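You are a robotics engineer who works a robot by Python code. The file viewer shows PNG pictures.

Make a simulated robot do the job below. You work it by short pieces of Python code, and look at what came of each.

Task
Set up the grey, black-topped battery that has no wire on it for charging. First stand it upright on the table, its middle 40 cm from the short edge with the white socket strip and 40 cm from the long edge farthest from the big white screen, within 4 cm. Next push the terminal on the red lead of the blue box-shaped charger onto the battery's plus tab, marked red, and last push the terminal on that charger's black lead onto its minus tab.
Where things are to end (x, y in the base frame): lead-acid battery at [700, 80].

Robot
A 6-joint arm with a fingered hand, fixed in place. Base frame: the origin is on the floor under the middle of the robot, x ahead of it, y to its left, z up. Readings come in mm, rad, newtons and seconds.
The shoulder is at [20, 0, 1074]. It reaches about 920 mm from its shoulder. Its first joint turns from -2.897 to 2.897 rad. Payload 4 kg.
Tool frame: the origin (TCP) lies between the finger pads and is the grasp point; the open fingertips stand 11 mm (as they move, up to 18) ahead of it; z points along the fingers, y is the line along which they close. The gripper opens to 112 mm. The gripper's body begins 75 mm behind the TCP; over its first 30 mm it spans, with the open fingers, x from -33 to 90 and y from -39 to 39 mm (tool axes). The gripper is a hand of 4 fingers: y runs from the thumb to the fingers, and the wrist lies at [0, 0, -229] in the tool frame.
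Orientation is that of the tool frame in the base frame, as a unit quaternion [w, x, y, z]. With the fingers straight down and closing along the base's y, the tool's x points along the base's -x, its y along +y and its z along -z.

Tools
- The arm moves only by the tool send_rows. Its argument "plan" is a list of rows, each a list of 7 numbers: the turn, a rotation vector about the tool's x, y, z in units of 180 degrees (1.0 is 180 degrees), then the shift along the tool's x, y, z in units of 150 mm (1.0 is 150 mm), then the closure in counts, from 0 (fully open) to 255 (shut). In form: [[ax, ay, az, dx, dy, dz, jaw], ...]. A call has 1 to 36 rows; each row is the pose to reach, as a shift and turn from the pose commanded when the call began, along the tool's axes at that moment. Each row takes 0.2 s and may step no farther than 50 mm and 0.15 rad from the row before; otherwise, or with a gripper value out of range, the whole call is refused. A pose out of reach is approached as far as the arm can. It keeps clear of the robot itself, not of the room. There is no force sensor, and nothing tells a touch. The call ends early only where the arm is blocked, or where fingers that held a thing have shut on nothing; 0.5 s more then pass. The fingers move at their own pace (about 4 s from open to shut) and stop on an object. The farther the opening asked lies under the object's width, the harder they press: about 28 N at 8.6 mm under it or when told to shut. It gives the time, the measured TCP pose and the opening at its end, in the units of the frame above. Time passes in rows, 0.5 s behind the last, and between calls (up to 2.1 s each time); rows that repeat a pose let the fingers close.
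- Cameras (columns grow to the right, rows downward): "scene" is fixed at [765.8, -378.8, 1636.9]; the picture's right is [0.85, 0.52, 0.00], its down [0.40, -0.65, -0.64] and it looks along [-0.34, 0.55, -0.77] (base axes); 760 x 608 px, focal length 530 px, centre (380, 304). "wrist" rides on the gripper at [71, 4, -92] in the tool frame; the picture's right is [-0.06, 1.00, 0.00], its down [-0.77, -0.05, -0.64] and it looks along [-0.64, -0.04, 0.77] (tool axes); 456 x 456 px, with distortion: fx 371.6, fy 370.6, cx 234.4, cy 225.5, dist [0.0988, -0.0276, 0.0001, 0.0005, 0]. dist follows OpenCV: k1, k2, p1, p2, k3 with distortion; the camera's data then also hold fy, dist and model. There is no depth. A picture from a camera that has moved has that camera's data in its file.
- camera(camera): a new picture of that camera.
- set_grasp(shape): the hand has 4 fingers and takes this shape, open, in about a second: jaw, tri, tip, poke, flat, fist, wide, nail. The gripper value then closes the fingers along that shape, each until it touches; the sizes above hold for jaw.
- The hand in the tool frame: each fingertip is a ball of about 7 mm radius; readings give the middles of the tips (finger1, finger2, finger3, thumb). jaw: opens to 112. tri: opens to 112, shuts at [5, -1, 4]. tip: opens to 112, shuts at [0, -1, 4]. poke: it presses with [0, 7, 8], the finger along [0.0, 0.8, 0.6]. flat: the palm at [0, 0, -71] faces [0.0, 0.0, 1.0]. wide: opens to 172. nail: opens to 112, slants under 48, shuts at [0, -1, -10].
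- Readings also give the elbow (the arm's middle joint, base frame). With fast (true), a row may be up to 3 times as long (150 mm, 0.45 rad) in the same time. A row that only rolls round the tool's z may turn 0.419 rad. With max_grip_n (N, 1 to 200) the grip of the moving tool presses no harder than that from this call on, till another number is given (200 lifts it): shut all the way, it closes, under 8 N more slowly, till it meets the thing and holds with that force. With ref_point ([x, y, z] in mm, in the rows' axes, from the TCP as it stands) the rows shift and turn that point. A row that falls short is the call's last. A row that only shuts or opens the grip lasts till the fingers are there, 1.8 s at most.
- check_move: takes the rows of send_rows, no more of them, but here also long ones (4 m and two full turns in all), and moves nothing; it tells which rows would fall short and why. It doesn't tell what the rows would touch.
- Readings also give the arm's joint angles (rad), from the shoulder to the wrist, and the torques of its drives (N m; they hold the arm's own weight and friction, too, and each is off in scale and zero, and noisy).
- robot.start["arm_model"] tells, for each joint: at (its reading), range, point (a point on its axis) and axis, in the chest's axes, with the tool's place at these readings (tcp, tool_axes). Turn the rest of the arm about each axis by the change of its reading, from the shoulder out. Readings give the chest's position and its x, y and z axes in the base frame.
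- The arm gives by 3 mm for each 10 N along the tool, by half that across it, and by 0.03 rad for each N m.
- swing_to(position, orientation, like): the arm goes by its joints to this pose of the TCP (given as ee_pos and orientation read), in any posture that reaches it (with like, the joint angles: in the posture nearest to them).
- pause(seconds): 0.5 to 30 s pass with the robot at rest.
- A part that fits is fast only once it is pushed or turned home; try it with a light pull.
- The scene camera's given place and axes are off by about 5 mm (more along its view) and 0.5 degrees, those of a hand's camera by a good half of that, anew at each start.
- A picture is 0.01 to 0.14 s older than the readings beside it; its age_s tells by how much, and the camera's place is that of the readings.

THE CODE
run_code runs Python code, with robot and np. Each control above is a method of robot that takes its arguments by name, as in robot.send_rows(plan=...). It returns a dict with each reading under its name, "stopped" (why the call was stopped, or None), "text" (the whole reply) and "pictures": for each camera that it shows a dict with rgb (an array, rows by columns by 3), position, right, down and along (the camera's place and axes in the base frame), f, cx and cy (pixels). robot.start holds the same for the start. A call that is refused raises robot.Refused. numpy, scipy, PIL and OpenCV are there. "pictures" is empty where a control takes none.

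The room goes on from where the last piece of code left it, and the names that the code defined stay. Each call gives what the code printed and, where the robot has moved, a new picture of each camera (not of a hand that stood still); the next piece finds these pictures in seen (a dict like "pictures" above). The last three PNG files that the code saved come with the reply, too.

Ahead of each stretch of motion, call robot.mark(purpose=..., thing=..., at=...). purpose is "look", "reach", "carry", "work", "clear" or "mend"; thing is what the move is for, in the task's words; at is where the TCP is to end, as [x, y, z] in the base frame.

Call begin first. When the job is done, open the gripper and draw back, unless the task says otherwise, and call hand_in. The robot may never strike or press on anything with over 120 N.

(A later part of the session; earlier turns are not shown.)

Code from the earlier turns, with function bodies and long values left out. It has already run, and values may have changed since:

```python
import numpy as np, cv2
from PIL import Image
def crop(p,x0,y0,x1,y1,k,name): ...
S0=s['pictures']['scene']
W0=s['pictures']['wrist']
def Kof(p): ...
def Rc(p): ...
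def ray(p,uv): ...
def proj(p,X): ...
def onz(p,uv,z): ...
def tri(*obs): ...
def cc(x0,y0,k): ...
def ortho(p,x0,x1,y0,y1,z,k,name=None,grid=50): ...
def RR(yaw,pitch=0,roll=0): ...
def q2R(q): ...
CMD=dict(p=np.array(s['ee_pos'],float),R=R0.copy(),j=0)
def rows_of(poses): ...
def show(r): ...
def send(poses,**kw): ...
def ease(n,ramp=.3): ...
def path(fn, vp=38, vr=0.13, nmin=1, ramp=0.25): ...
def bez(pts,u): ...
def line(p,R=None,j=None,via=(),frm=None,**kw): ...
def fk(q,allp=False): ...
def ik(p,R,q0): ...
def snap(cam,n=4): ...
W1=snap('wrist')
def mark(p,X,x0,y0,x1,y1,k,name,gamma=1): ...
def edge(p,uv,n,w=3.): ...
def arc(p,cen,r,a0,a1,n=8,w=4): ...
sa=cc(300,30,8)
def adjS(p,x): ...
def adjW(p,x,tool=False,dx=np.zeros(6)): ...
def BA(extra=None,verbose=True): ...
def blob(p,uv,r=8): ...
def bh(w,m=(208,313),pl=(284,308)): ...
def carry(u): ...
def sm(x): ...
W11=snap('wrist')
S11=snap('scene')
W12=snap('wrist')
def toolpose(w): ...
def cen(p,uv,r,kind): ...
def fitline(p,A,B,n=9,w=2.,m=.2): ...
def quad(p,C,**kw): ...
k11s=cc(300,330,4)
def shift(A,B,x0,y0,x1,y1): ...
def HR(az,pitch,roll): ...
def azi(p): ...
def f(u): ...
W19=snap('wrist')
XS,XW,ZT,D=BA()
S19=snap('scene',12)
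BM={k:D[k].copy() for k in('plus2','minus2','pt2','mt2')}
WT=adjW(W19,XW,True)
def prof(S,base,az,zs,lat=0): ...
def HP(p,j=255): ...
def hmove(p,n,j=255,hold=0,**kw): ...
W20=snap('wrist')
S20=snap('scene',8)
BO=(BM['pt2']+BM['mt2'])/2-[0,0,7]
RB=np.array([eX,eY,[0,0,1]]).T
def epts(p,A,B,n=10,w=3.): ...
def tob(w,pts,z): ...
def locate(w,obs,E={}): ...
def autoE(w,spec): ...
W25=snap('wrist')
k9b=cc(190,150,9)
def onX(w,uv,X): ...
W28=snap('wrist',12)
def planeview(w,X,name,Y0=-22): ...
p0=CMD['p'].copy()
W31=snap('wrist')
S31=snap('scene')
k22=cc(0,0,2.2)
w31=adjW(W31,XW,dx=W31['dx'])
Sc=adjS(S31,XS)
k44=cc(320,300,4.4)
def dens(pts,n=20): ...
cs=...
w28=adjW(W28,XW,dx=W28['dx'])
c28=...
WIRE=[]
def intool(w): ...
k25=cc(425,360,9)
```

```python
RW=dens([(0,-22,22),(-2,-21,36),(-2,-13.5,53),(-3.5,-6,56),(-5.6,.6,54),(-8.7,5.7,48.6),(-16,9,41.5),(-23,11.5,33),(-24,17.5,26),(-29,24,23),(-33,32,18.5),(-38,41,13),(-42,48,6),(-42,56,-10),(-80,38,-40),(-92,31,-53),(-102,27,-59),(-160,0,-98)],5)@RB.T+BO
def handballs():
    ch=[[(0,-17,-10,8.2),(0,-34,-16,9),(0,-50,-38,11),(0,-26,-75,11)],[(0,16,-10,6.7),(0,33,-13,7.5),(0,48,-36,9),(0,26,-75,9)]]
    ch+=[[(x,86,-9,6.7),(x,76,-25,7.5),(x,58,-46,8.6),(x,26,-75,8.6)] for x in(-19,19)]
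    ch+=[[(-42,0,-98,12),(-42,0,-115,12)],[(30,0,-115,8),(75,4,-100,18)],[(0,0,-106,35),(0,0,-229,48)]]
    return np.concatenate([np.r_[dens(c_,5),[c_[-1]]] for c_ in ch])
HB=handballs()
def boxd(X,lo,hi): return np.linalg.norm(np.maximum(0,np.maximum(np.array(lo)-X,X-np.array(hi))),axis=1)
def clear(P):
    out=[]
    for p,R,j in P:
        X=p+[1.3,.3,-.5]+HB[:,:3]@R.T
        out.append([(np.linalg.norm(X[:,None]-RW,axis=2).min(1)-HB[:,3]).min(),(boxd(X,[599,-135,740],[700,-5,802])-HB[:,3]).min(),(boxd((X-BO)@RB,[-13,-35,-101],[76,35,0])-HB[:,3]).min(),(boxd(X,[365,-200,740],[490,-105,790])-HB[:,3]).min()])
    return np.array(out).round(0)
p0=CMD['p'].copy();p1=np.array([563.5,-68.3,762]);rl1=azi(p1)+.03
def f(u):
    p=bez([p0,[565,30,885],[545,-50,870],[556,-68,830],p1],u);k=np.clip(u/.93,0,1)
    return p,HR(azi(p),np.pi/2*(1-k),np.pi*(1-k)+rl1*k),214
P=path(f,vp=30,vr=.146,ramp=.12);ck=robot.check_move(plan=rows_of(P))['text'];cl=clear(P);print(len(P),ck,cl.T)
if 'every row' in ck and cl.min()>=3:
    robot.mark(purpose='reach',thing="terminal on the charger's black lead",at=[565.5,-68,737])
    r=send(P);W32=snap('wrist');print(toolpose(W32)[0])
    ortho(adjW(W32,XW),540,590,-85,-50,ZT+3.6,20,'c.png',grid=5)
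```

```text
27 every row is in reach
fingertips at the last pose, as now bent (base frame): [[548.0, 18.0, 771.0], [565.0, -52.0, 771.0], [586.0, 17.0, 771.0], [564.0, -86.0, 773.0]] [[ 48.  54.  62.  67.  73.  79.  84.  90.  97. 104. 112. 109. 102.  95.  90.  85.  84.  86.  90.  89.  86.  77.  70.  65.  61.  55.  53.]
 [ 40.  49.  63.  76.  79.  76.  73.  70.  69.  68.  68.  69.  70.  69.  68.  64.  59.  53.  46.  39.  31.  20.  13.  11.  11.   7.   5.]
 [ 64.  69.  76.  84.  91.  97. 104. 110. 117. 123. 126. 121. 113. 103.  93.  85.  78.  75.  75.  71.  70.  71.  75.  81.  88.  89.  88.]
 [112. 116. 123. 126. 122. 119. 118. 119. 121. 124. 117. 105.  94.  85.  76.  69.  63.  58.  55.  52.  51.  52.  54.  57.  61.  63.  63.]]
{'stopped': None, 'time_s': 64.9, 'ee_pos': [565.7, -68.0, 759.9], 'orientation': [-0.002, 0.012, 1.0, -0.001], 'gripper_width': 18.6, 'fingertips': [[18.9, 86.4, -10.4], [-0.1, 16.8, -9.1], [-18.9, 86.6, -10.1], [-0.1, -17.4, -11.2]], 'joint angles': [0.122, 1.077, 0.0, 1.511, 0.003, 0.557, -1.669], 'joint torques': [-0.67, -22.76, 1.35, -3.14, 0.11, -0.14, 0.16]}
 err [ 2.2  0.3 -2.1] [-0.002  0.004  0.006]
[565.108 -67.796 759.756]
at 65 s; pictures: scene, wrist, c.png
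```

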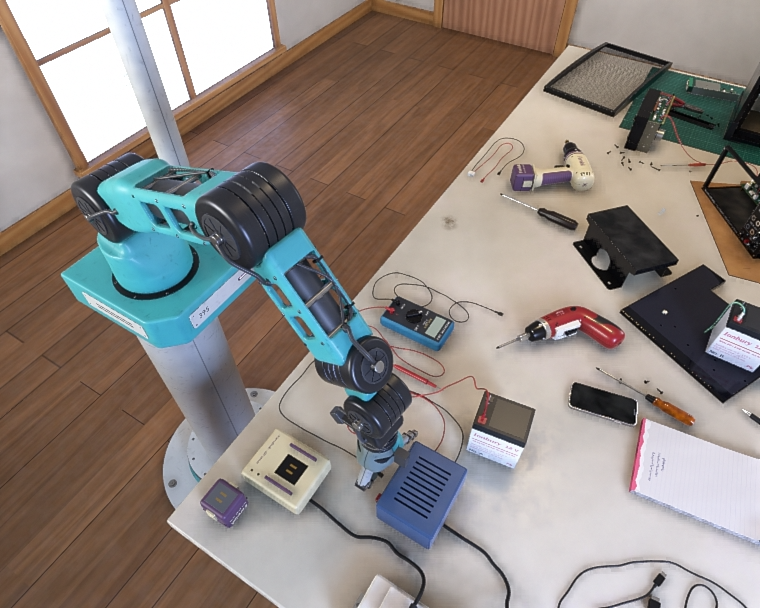

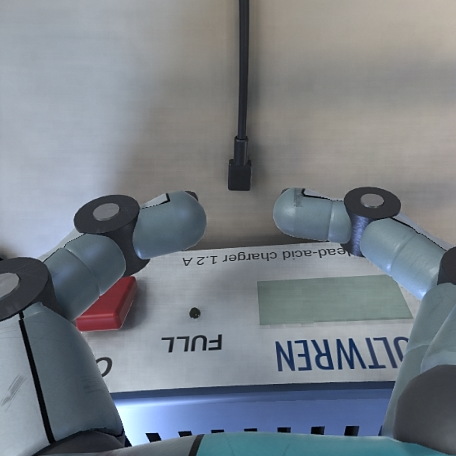

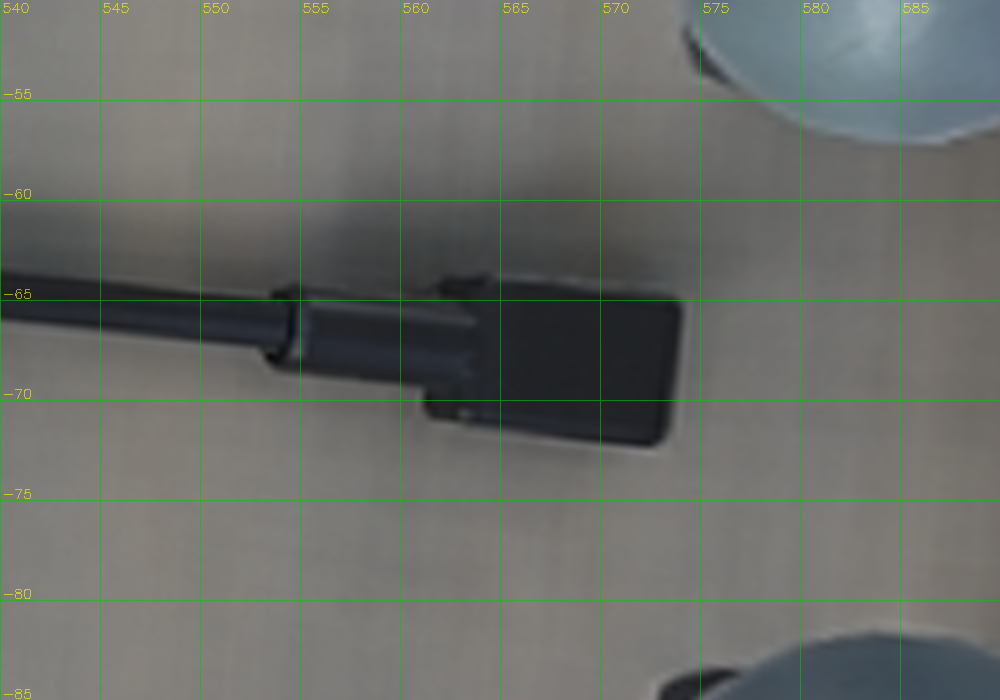

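```python
r=send(line([563.9,-68.4,736.7],vp=7)+[(np.array([563.9,-68.4,736.7]),CMD['R'],214)])
W33=snap('wrist');print(toolpose(W33)[0])
mark(W33,None,210,160,270,245,12,'a.png',.6)
ortho(adjW(W33,XW),540,590,-85,-50,ZT+3.6,20,'c.png',grid=5)
```

```text
{'stopped': None, 'time_s': 66.2, 'ee_pos': [565.1, -66.2, 736.8], 'orientation': [-0.001, 0.014, 1.0, -0.001], 'gripper_width': 18.8, 'fingertips': [[18.9, 86.4, -10.4], [0.5, 16.6, -9.6], [-18.9, 86.6, -10.1], [0.4, -17.1, -10.6]], 'joint angles': [0.122, 1.124, 0.0, 1.496, 0.003, 0.522, -1.665], 'joint torques': [0.03, -20.68, 1.38, -3.11, 0.0, -0.2, 0.07]}
 err [1.2 2.2 0.1] [-0.002  0.002  0.002]
[564.746 -66.924 736.649]
at 66 s; pictures: scene, wrist, a.png, c.png
```

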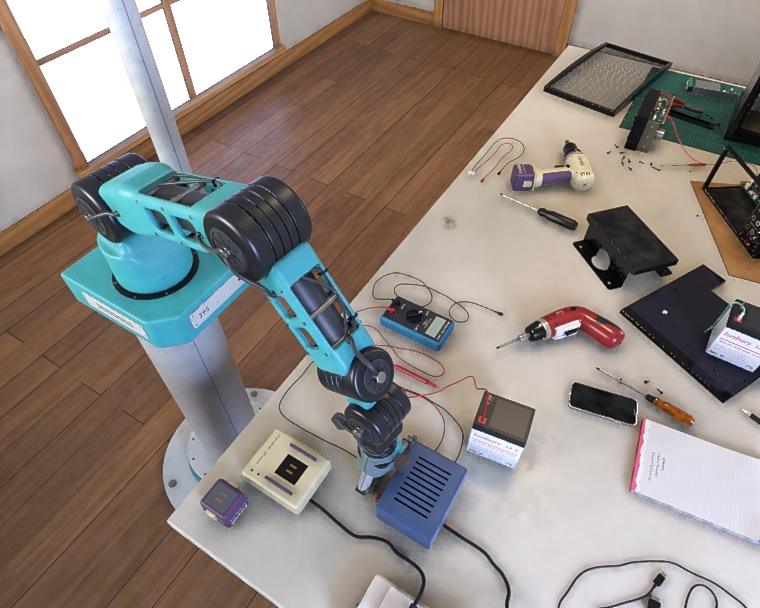

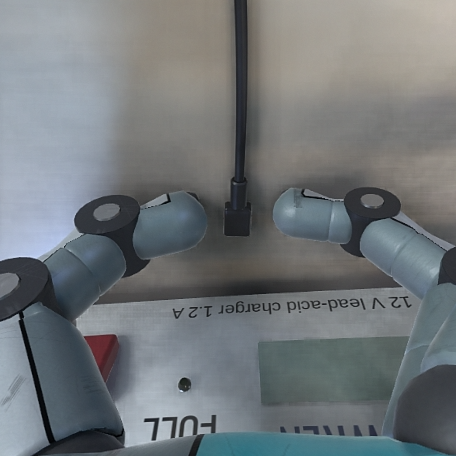

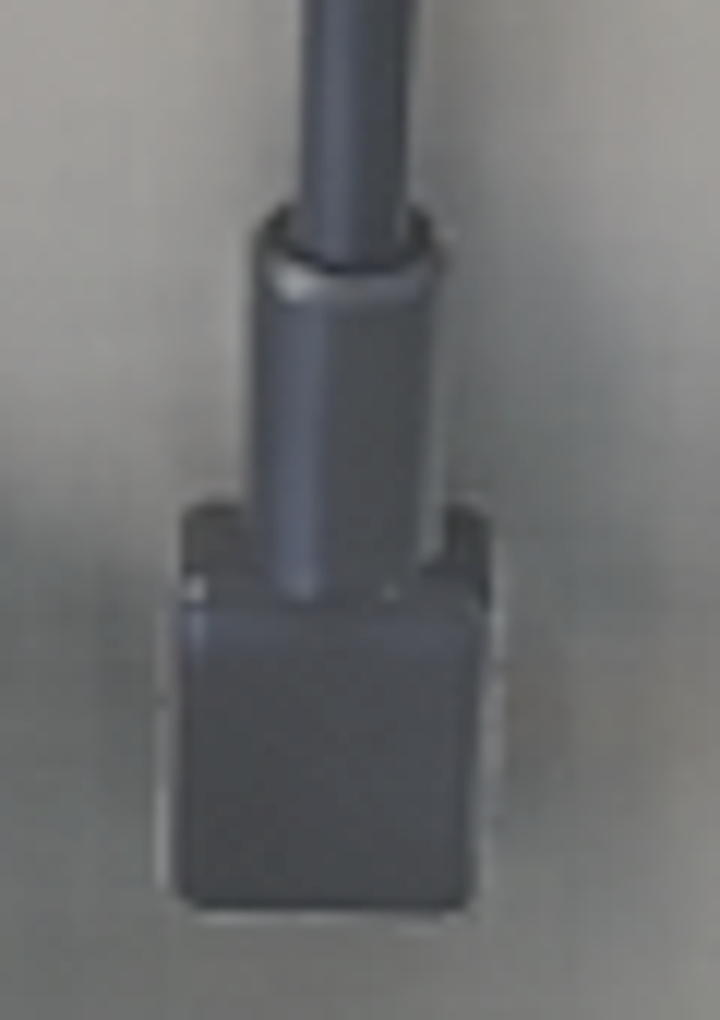

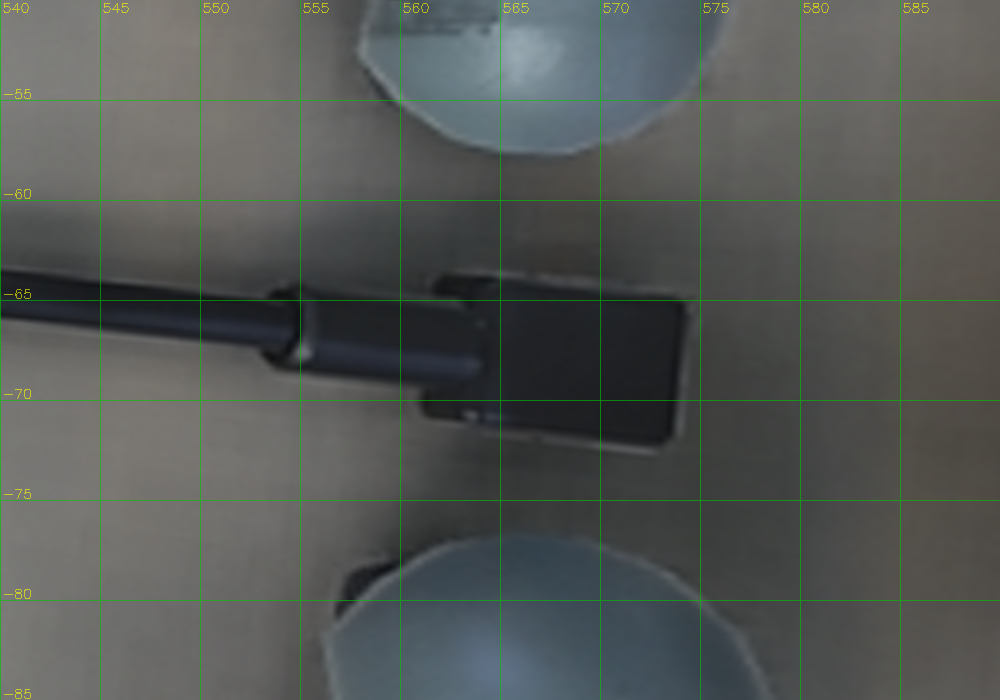

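```python
Rb=CMD['R']
r=send([([564.7,-68.4,736.8],Rb,255)]*2,max_grip_n=5)
W34=snap('wrist');mark(W34,None,205,160,265,245,12,'a.png',.6)
if 1.2<r['gripper_width']<5:
    robot.mark(purpose='carry',thing="terminal on the charger's black lead",at=[683,108,862])
    r=send([([x,-68.4,z],Rb,255) for x,z in ((564.6,740),(564.4,747),(564,755),(563.5,763),(562.5,770))])
    W35=snap('wrist');mark(W35,None,205,160,265,245,12,'b.png',.6)
```

```text
{'stopped': None, 'time_s': 67.9, 'ee_pos': [564.6, -66.6, 736.7], 'orientation': [0.0, 0.014, 1.0, 0.002], 'gripper_width': 4.8, 'fingertips': [[19.1, 84.3, -7.4], [0.0, 6.7, -10.0], [-19.2, 84.1, -7.9], [-0.3, -12.3, -12.8]], 'joint angles': [0.124, 1.126, 0.0, 1.492, -0.007, 0.525, -1.665], 'joint torques': [0.98, -21.04, 1.45, -2.8, 0.75, -0.08, 0.05]}
 err [-0.1  1.8 -0.1] [ 0.004 -0.     0.002]
{'stopped': None, 'time_s': 69.4, 'ee_pos': [562.0, -68.0, 769.9], 'orientation': [-0.001, 0.014, 1.0, -0.001], 'gripper_width': 3.1, 'fingertips': [[18.9, 74.2, -1.3], [0.2, 5.5, -10.0], [-18.9, 71.5, 0.6], [0.1, -10.7, -10.7]], 'joint angles': [0.124, 1.052, 0.0, 1.534, 0.003, 0.557, -1.669], 'joint torques': [-0.5, -22.0, 1.38, -3.74, 0.05, 0.04, 0.15]}
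 err [-0.5  0.4 -0.1] [-0.002  0.002  0.002]
at 69 s; pictures: scene, wrist, a.png, b.png
```

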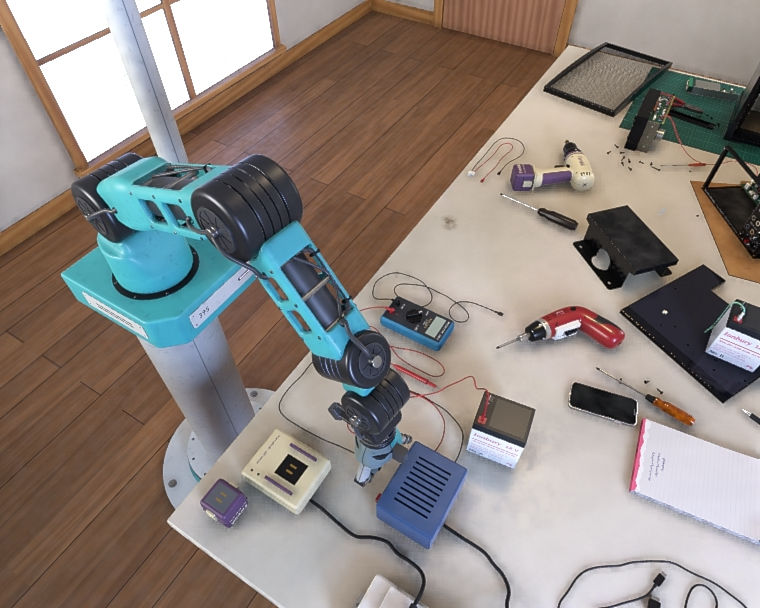

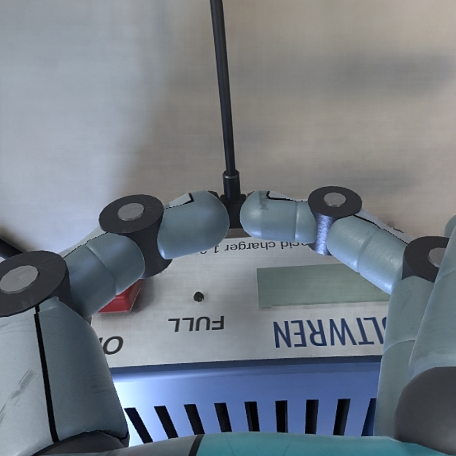

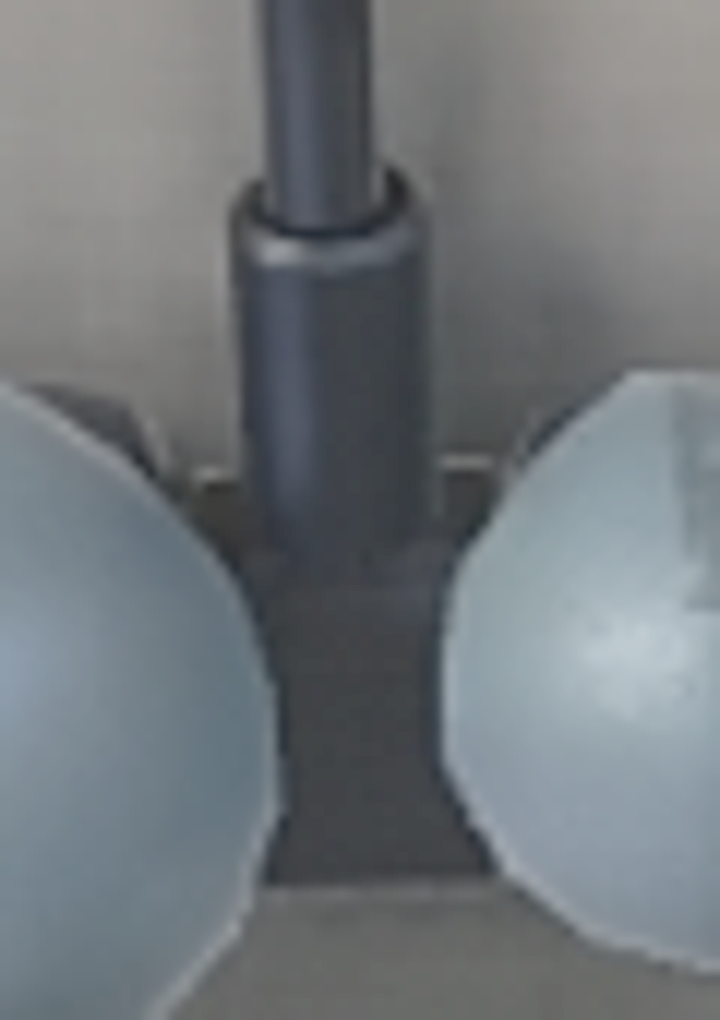

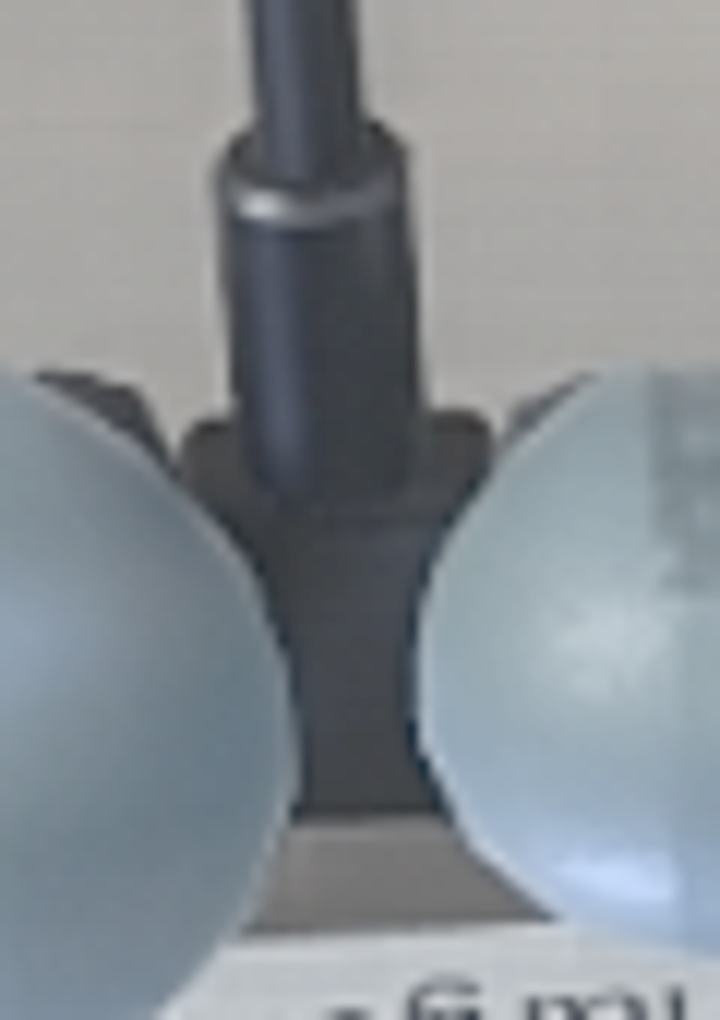

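```python
p0=CMD['p'].copy();rl0=azi(p0)+.03;p1=BO+RB@[-52,14,20]-[1,1,0];print(p1)
def f(u):
    p=bez([p0,[545,-68,880],[560,20,905],[590,88,875],p1],u);k=np.clip((u-.06)/.94,0,1)
    return p,HR(azi(p),np.pi/2*k,rl0*(1-k)+np.pi*k),255
P=path(f,vp=30,vr=.146,ramp=.12);ck=robot.check_move(plan=rows_of(P))['text'];cl=clear(P);print(len(P),ck,cl.T)
if 'every row' in ck and cl.min()>=4:
    r=send(P,max_grip_n=7);W36=snap('wrist');S36=snap('scene',8);print(toolpose(W36)[0])
    crop(S36,320,300,560,520,4.4,'a.png');crop(W36,0,0,456,456,2.2,'b.png');mark(W36,None,205,160,265,245,12,'c.png',.6)
```

```text
[628.409  93.794 860.789]
27 every row is in reach
fingertips at the last pose, as now bent (base frame): [[640.0, 20.0, 879.0], [620.0, 87.0, 860.0], [641.0, 23.0, 841.0], [617.0, 103.0, 860.0]] [[ 59.  68.  73.  79.  85.  80.  75.  74.  70.  70.  69.  70.  73.  77.  81.  84.  83.  73.  64.  57.  51.  45.  37.  30.  24.  20.  19.]
 [ 10.  20.  24.  33.  46.  56.  64.  71.  78.  81.  82.  81.  82.  83.  84.  87.  90.  94.  98. 102.  97.  85.  72.  59.  46.  37.  35.]
 [ 90.  91.  84.  76.  70.  68.  70.  76.  82.  87.  93. 100. 107. 110. 107. 104. 100.  95.  88.  82.  75.  68.  62.  55.  50.  46.  45.]
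 [ 63.  63.  63.  65.  69.  75.  82.  89.  96. 103. 111. 120. 130. 141. 153. 160. 157. 154. 152. 152. 154. 156. 150. 142. 136. 132. 131.]]
{'stopped': None, 'time_s': 75.4, 'ee_pos': [629.1, 94.2, 860.1], 'orientation': [-0.052, 0.705, 0.054, 0.705], 'gripper_width': 1.1, 'fingertips': [[19.4, 67.9, 1.9], [-0.7, 6.9, -8.5], [-18.9, 66.5, 2.9], [0.1, -10.7, -10.7]], 'joint angles': [-0.152, 1.243, 0.0, 1.998, -0.014, -1.67, 1.553], 'joint torques': [-0.4, -20.36, 1.41, -1.17, 0.13, -0.9, 0.13]}
 err [ 0.691  0.406 -0.689] [-0.003 -0.    -0.003]
[628.493  94.165 859.934]
at 75 s; pictures: scene, wrist, a.png, b.png, c.png
```

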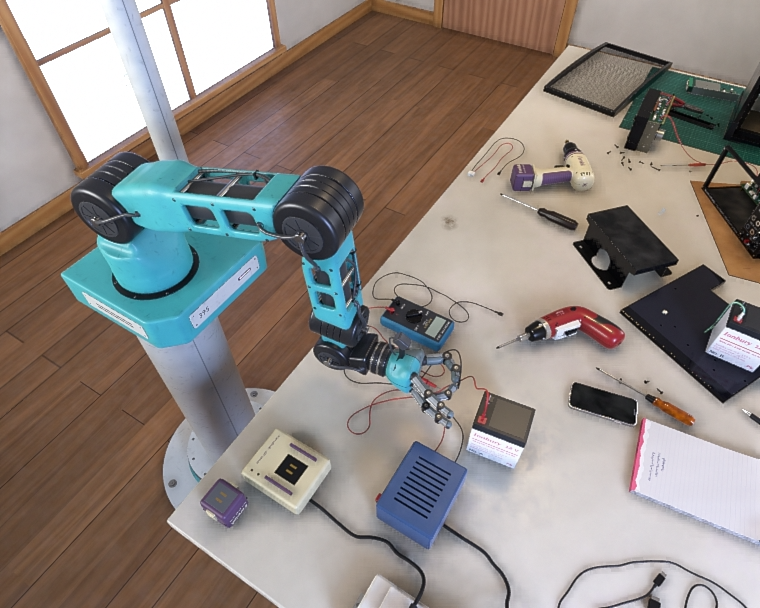

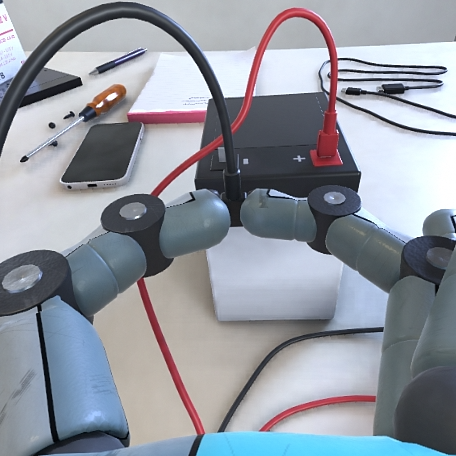

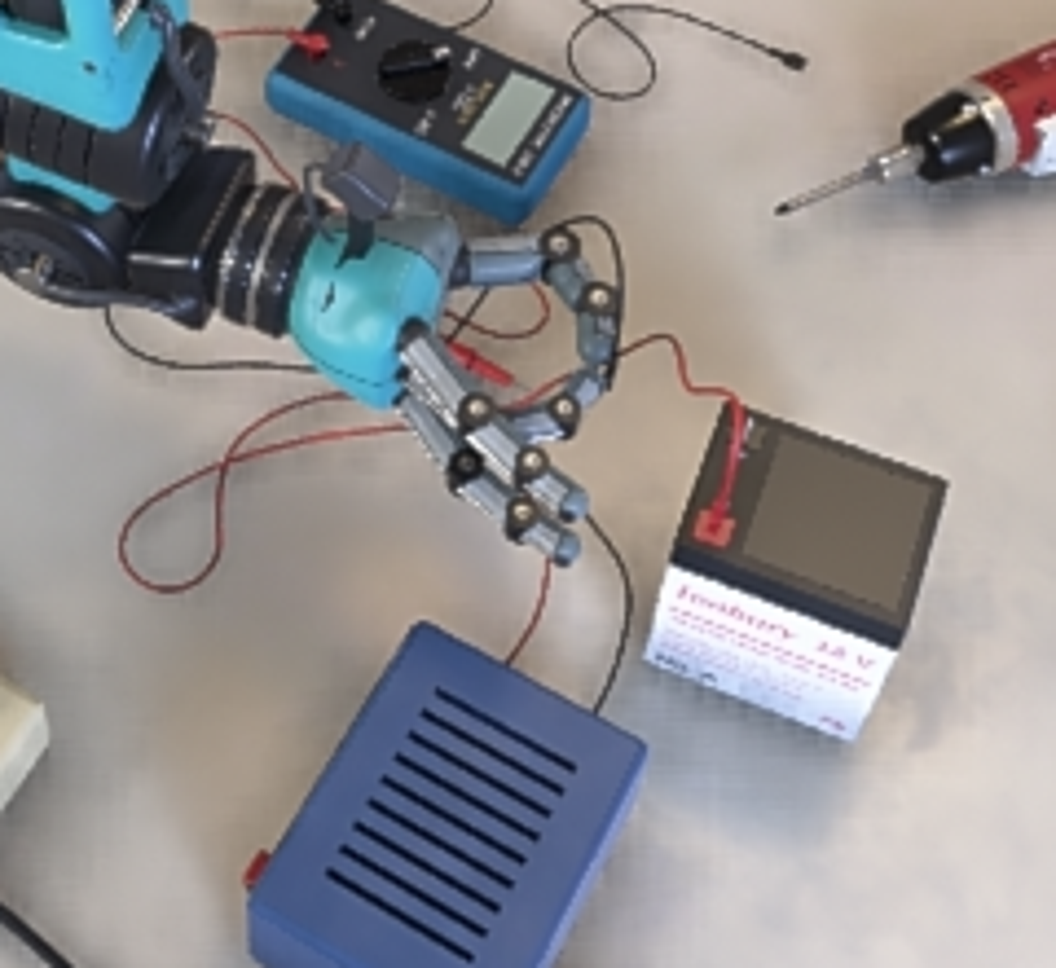

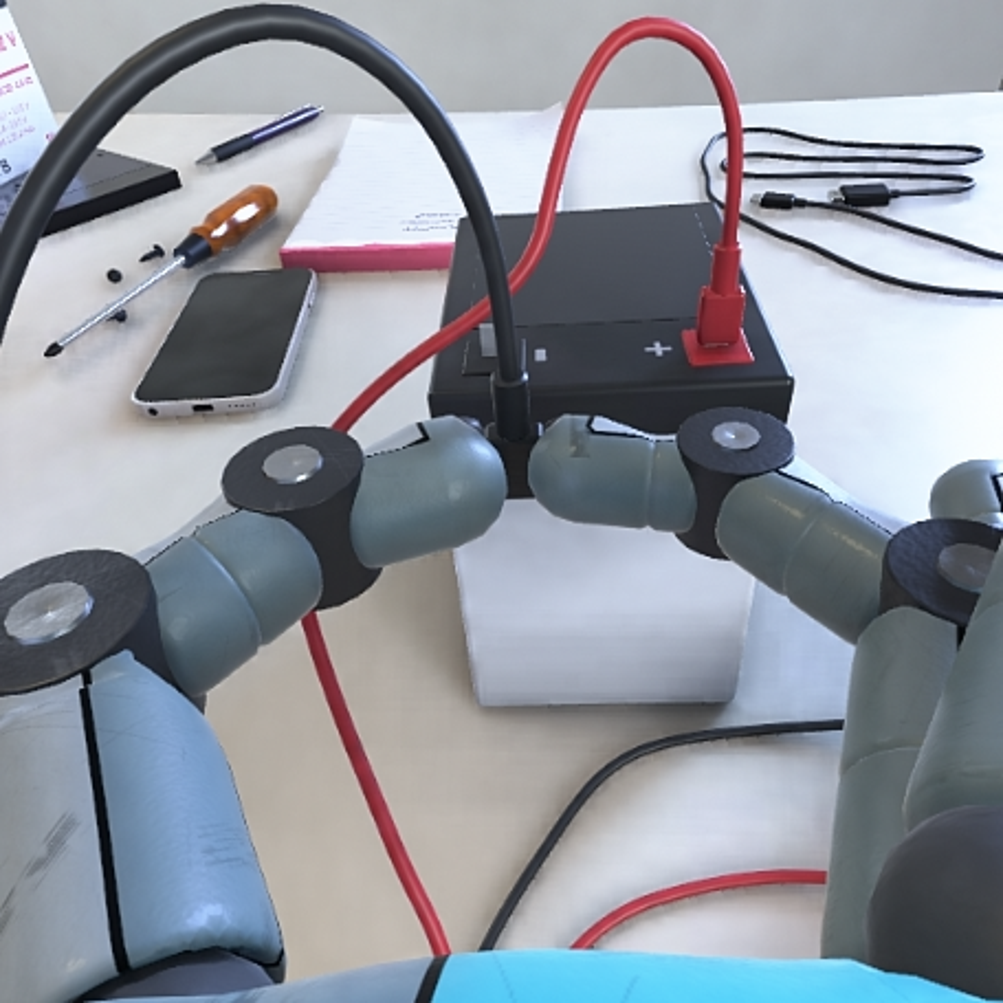

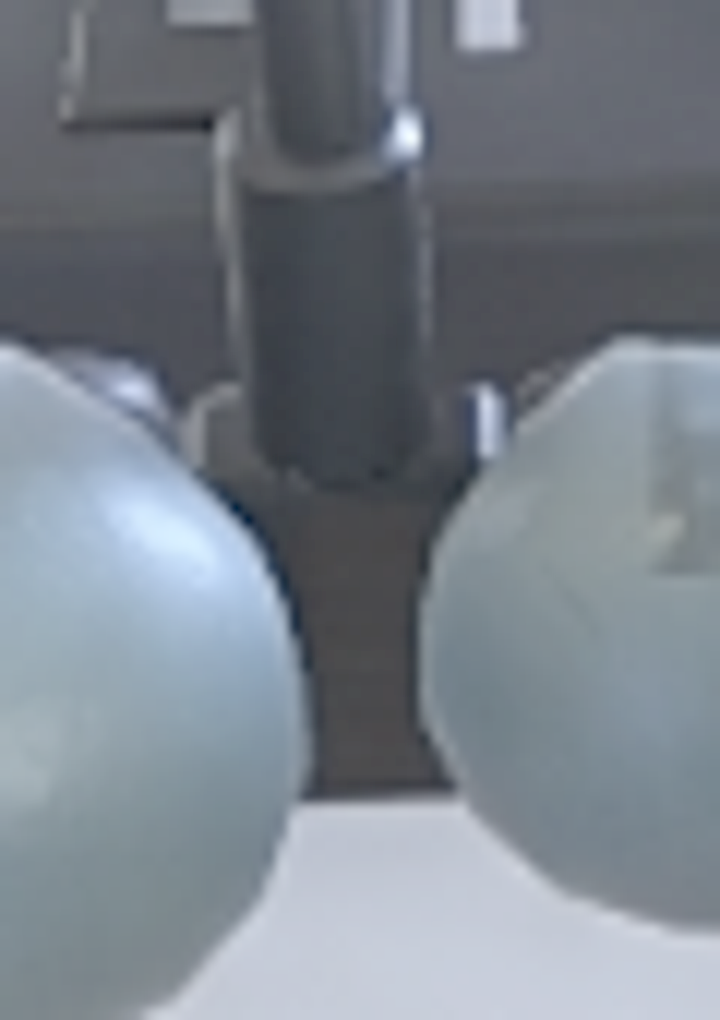

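```python
p,R=locate(W36,dict(plus2=cen(W36,k22(657,349),6,'light'),minus2=cen(W36,k22(540,355),4,'light')),autoE(W36,[('right',-10,20,5),('left',-10,-2,3),('back',-20,8,8),('front',-31,-30,2)]));print(p)
Sc=adjS(S36,XS)
def tprof(S,w,xs,y=-1.8):
    Sc=adjS(S,XS);zs=np.arange(-14,8,.25);xs=np.array(xs,float);Z,X=np.meshgrid(zs,xs)
    uv=proj(Sc,w['P']+np.c_[X.ravel(),np.full(X.size,y),Z.ravel()]@w['RT'].T).astype(np.float32)
    im=cv2.remap(S['rgb'],uv[:,0].reshape(X.shape),uv[:,1].reshape(X.shape),cv2.INTER_CUBIC);im=cv2.resize(im,None,fx=4,fy=4,interpolation=cv2.INTER_CUBIC)
    for x in(20,10,0,-8):cv2.circle(im,(int((-3+14)*16)+2,int((xs[0]-x)*16)+2),2,(0,255,0),-1)
    return im
xs=np.arange(40,-20,-.25)
Image.fromarray(np.hstack([tprof(S19,W19,xs),tprof(S20,W20,xs),tprof(S36,W36,xs)])).save('a.png')
for S,w,a1,a2 in((S19,W19,cc(440,340,8)(353,374),cc(440,340,8)(279,589)),(S20,W20,(482,395.5),(473,422)),(S36,W36,k44(598,297),k44(563,408))):
    print([w['RT'].T@(onz(adjS(S,XS),cen(S,u,3,'light'),w['P'][2]+x)-w['P']) for u,x in((a1,9),(a2,7.5))])
Image.fromarray(np.hstack([(255*(np.array(Image.fromarray(w['rgb']).crop((210,160,258,240)).resize((480,800),Image.BICUBIC))/255.)**.6).astype(np.uint8) for w in (W20,W35,W36)])).save('b.png')
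```

```text
dx [-0.268  0.547 -0.355  0.    -0.003  0.   ] res [ 0.9  0.1 -0.4  0.5 -0.3 -0.5 -0.4 -0.7 -1.   0.6  0.3  0.3 -0.2 -0.7 -0.2 -0.9 -0.4 -0.9 -0.5  9.  -1.8  4. ]
[628.224  94.712 859.578]
[array([  9.014, -28.038, -16.119]), array([  7.504,  24.531, -13.857])]
[array([  8.99 , -27.365, -15.86 ]), array([  7.533,  24.35 , -12.644])]
[array([  9.141, -28.468, -15.897]), array([  7.447,  24.59 , -14.844])]
at 75 s; pictures: a.png, b.png
```

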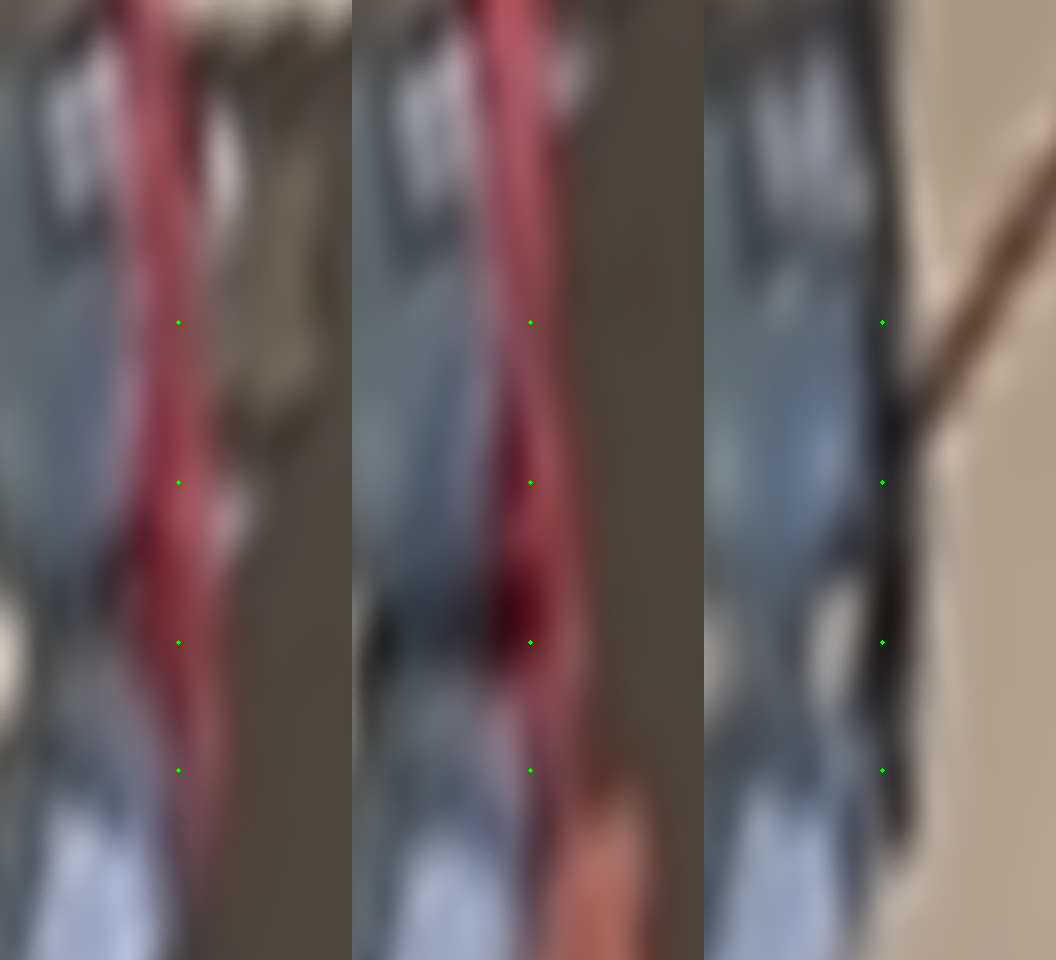

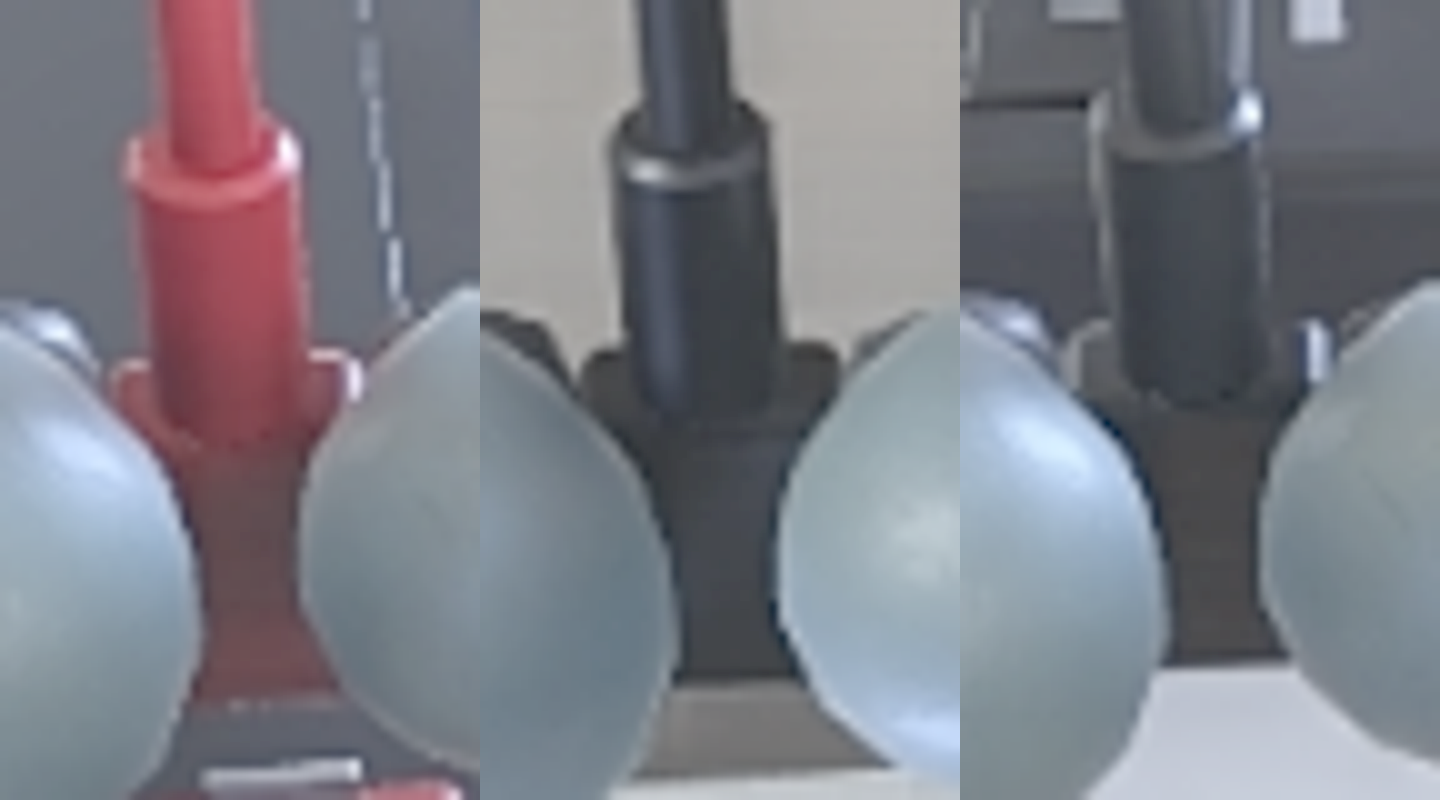

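```python
MO=np.array([-7.9,-1.65,-2.6])
robot.mark(purpose='carry',thing="terminal on the charger's black lead",at=[682.7,108.6,861])
r=hmove([681.9,107.5,861.5],9,hold=0)
W37=snap('wrist');S37=snap('scene',8);print(toolpose(W37)[0])
crop(S37,430,330,550,450,8,'a.png');mark(W37,None,110,90,400,340,3.6,'b.png',.6);mark(W37,None,190,150,275,265,9,'c.png',.6)
```

```text
{'stopped': None, 'time_s': 77.5, 'ee_pos': [683.8, 107.7, 860.5], 'orientation': [-0.055, 0.705, 0.058, 0.705], 'gripper_width': 1.1, 'fingertips': [[19.4, 67.9, 1.9], [-0.7, 6.9, -8.5], [-18.9, 66.5, 2.9], [0.1, -10.7, -10.7]], 'joint angles': [-0.159, 1.257, 0.0, 1.805, -0.012, -1.491, 1.553], 'joint torques': [-0.92, -21.47, 1.54, -2.11, 0.01, -0.87, 0.07]}
 err [ 1.9  0.2 -1. ] [-0.004 -0.    -0.001]
[682.762 107.453 860.586]
at 77 s; pictures: scene, wrist, a.png, b.png, c.png
```

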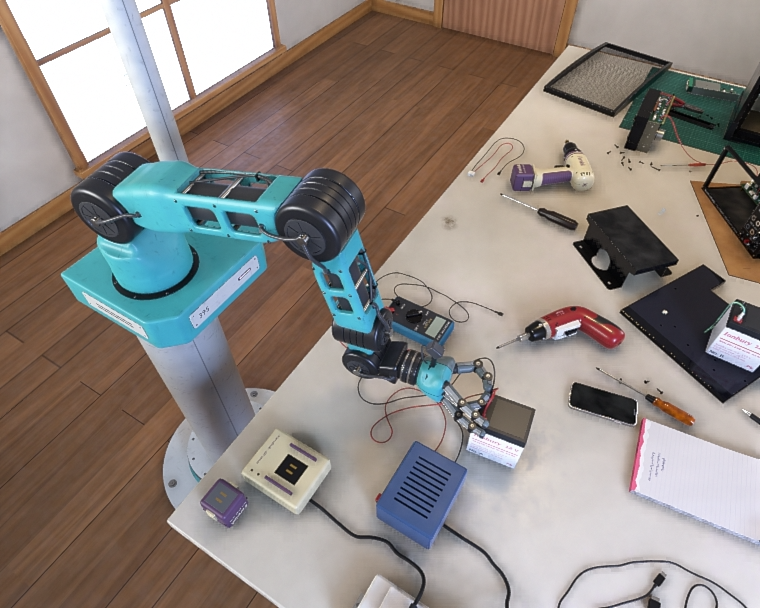

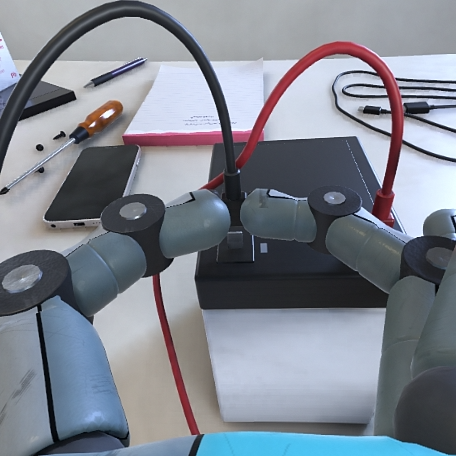

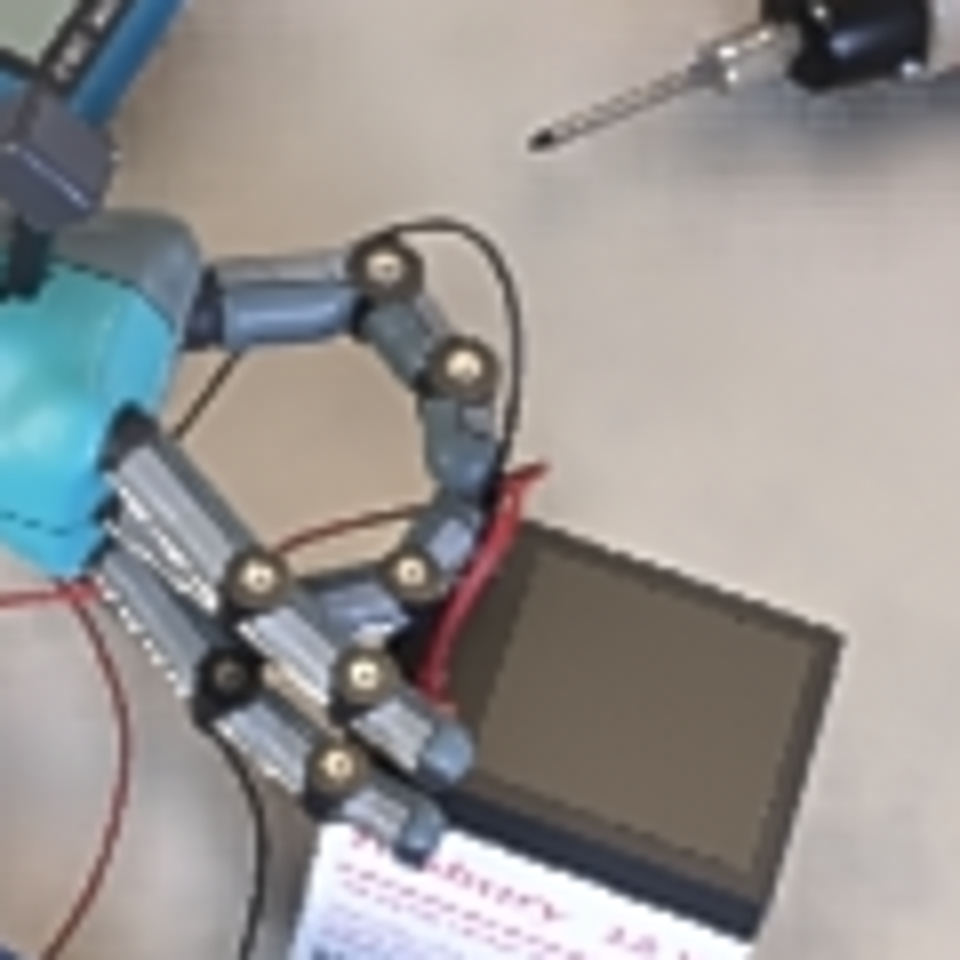

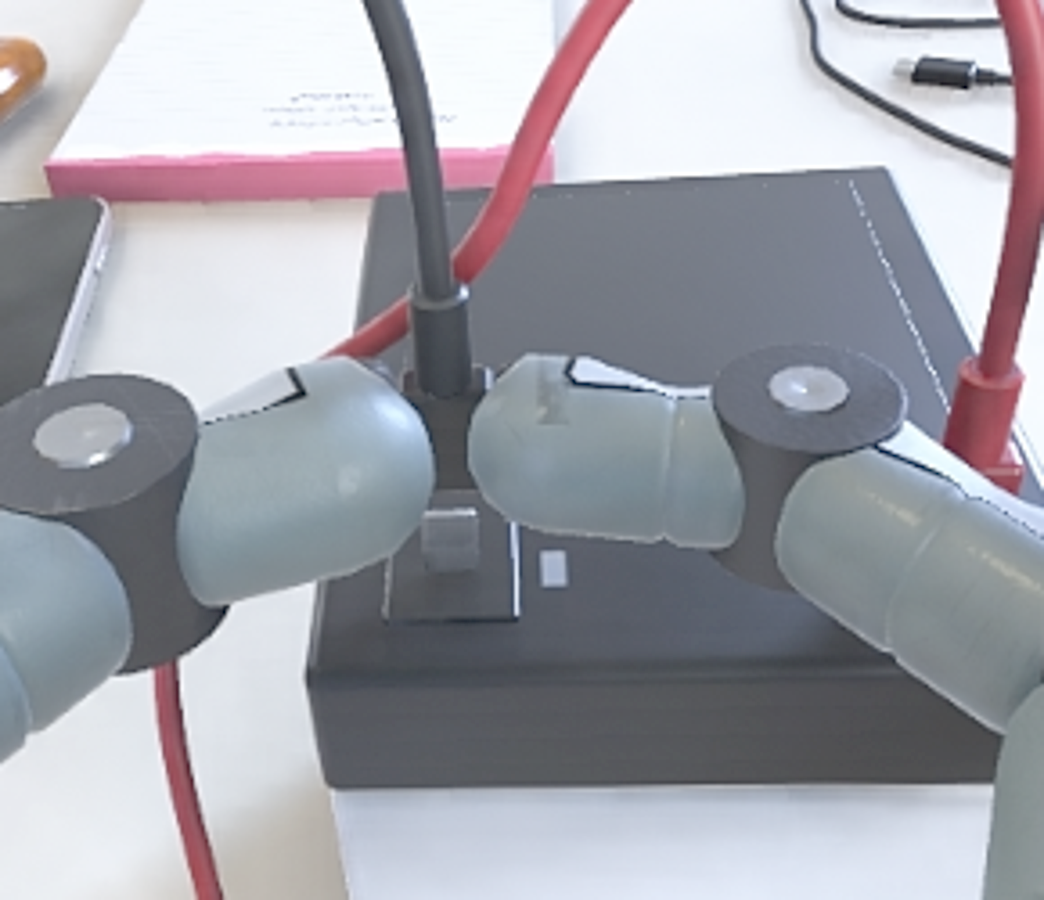

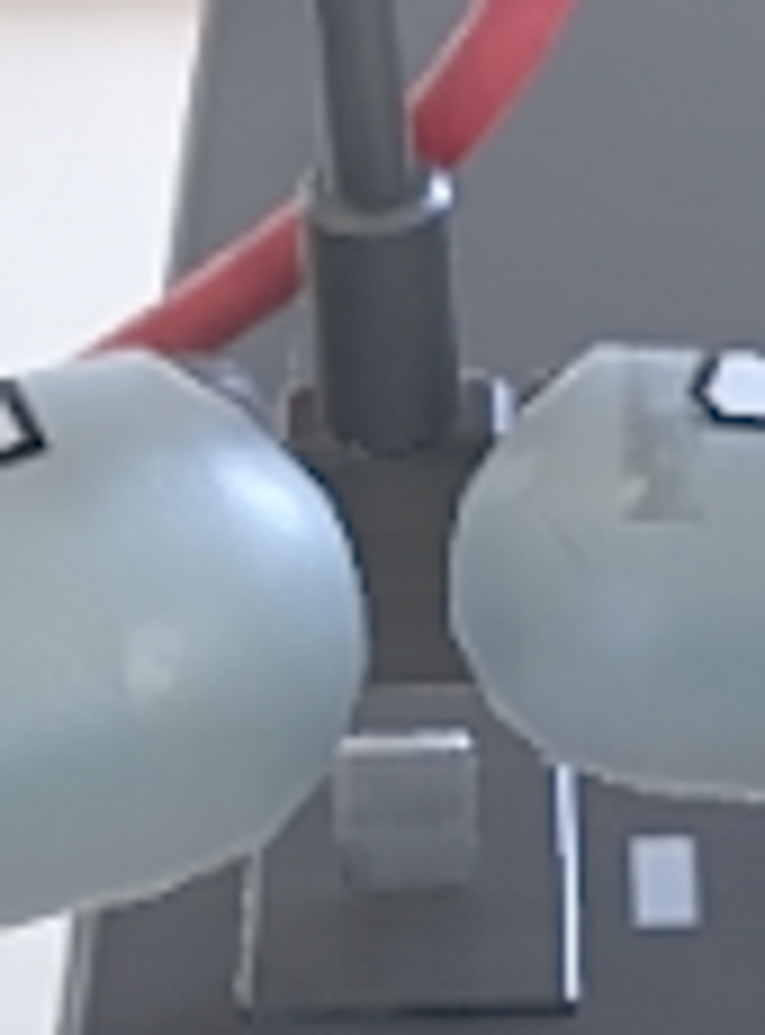

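```python
SP2=[('right',45,68,5),('left',45,68,5),('left',-10,-3,3),('back',-28,8,8),('front',-15,28,10)]
p,R=locate(W37,dict(mt2=k9b(403,742),minus2=k9b(666,881)),autoE(W37,SP2));print(p,'tab-mouth in tool',R.T@(BM['mt2']-p)-MO)
print('mouth px',proj(WT,MO+[0,0,-1.6]),k9b(420,685))
print('battery shift in scene',shift(S11,S37,505,400,545,475))
```

```text
dx [-0.542  0.355 -0.611 -0.001 -0.002 -0.001] res [-1.1  0.1 -0.6  0.8  0.2 -0.   0.1  0.1 -0.2  0.6  0.7  1.   1.2  0.8  1.1  1.1  1.3 -0.5 -0.1 -0.2 -0.5 -0.2 -0.7 -0.  -0.8 -0.1  0.  -0.   0.2
  0.  -0.5 -0.3 -0.1 -0.1  0.2]
[682.221 107.807 859.975] tab-mouth in tool [-4.304 -0.74   0.536]
mouth px [[235.572 225.847]] (236.16666666666666, 225.61111111111111)
battery shift in scene (array([ 0.011, -0.014]), 1.0)
at 77 s; pictures: none, as the robot has not moved
```

```python
robot.mark(purpose='work',thing="black lead's terminal onto the minus tab",at=[682.6,108.5,849.5])
r=send([HP(p) for p in ([682.0,108.0,861],[682.1,108.3,859.6],[682.1,108.3,858],[682.1,108.3,856.3],[682.1,108.3,854.8],[682.1,108.3,853.9],[682.1,108.3,853.9])])
W38=snap('wrist');print(toolpose(W38)[0])
mark(W38,None,190,150,275,265,9,'c.png',.6)
p,R=locate(W38,{},autoE(W38,SP2));print(p,'tab-mouth in tool',R.T@(BM['mt2']-p)-MO)
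planeview(adjW(W38,XW,dx=W38['dx']),-1.9,'a.png',22)
```

```text
{'stopped': None, 'time_s': 78.9, 'ee_pos': [682.4, 108.2, 853.8], 'orientation': [-0.055, 0.705, 0.059, 0.705], 'gripper_width': 0.9, 'fingertips': [[19.4, 67.9, 1.9], [-0.6, 5.5, -9.0], [-19.2, 67.1, 1.1], [0.1, -10.7, -10.7]], 'joint angles': [-0.157, 1.276, 0.0, 1.792, -0.024, -1.497, 1.541], 'joint torques': [-0.84, -20.44, 1.26, -1.5, 0.01, -0.66, 0.16]}
 err [ 0.3 -0.1 -0.1] [-0.006 -0.    -0.001]
[682.047 107.68  853.284]
dx [-0.333  0.698 -0.245  0.    -0.001  0.001] res [-0.3 -0.2 -0.6 -0.3 -0.6  0.4  0.5  0.5  0.2 -0.8  0.9 -1.   0.8 -0.  -0.4 -0.2 -0.2 -0.5 -0.  -0.6 -0.5  0.7  0.1  0.1  0.2  0.2  0.2 -0.1  0.1
  0.2 -0.3]
[681.714 108.378 853.039] tab-mouth in tool [ 2.626 -0.055  0.966]
at 79 s; pictures: scene, wrist, c.png, a.png
```

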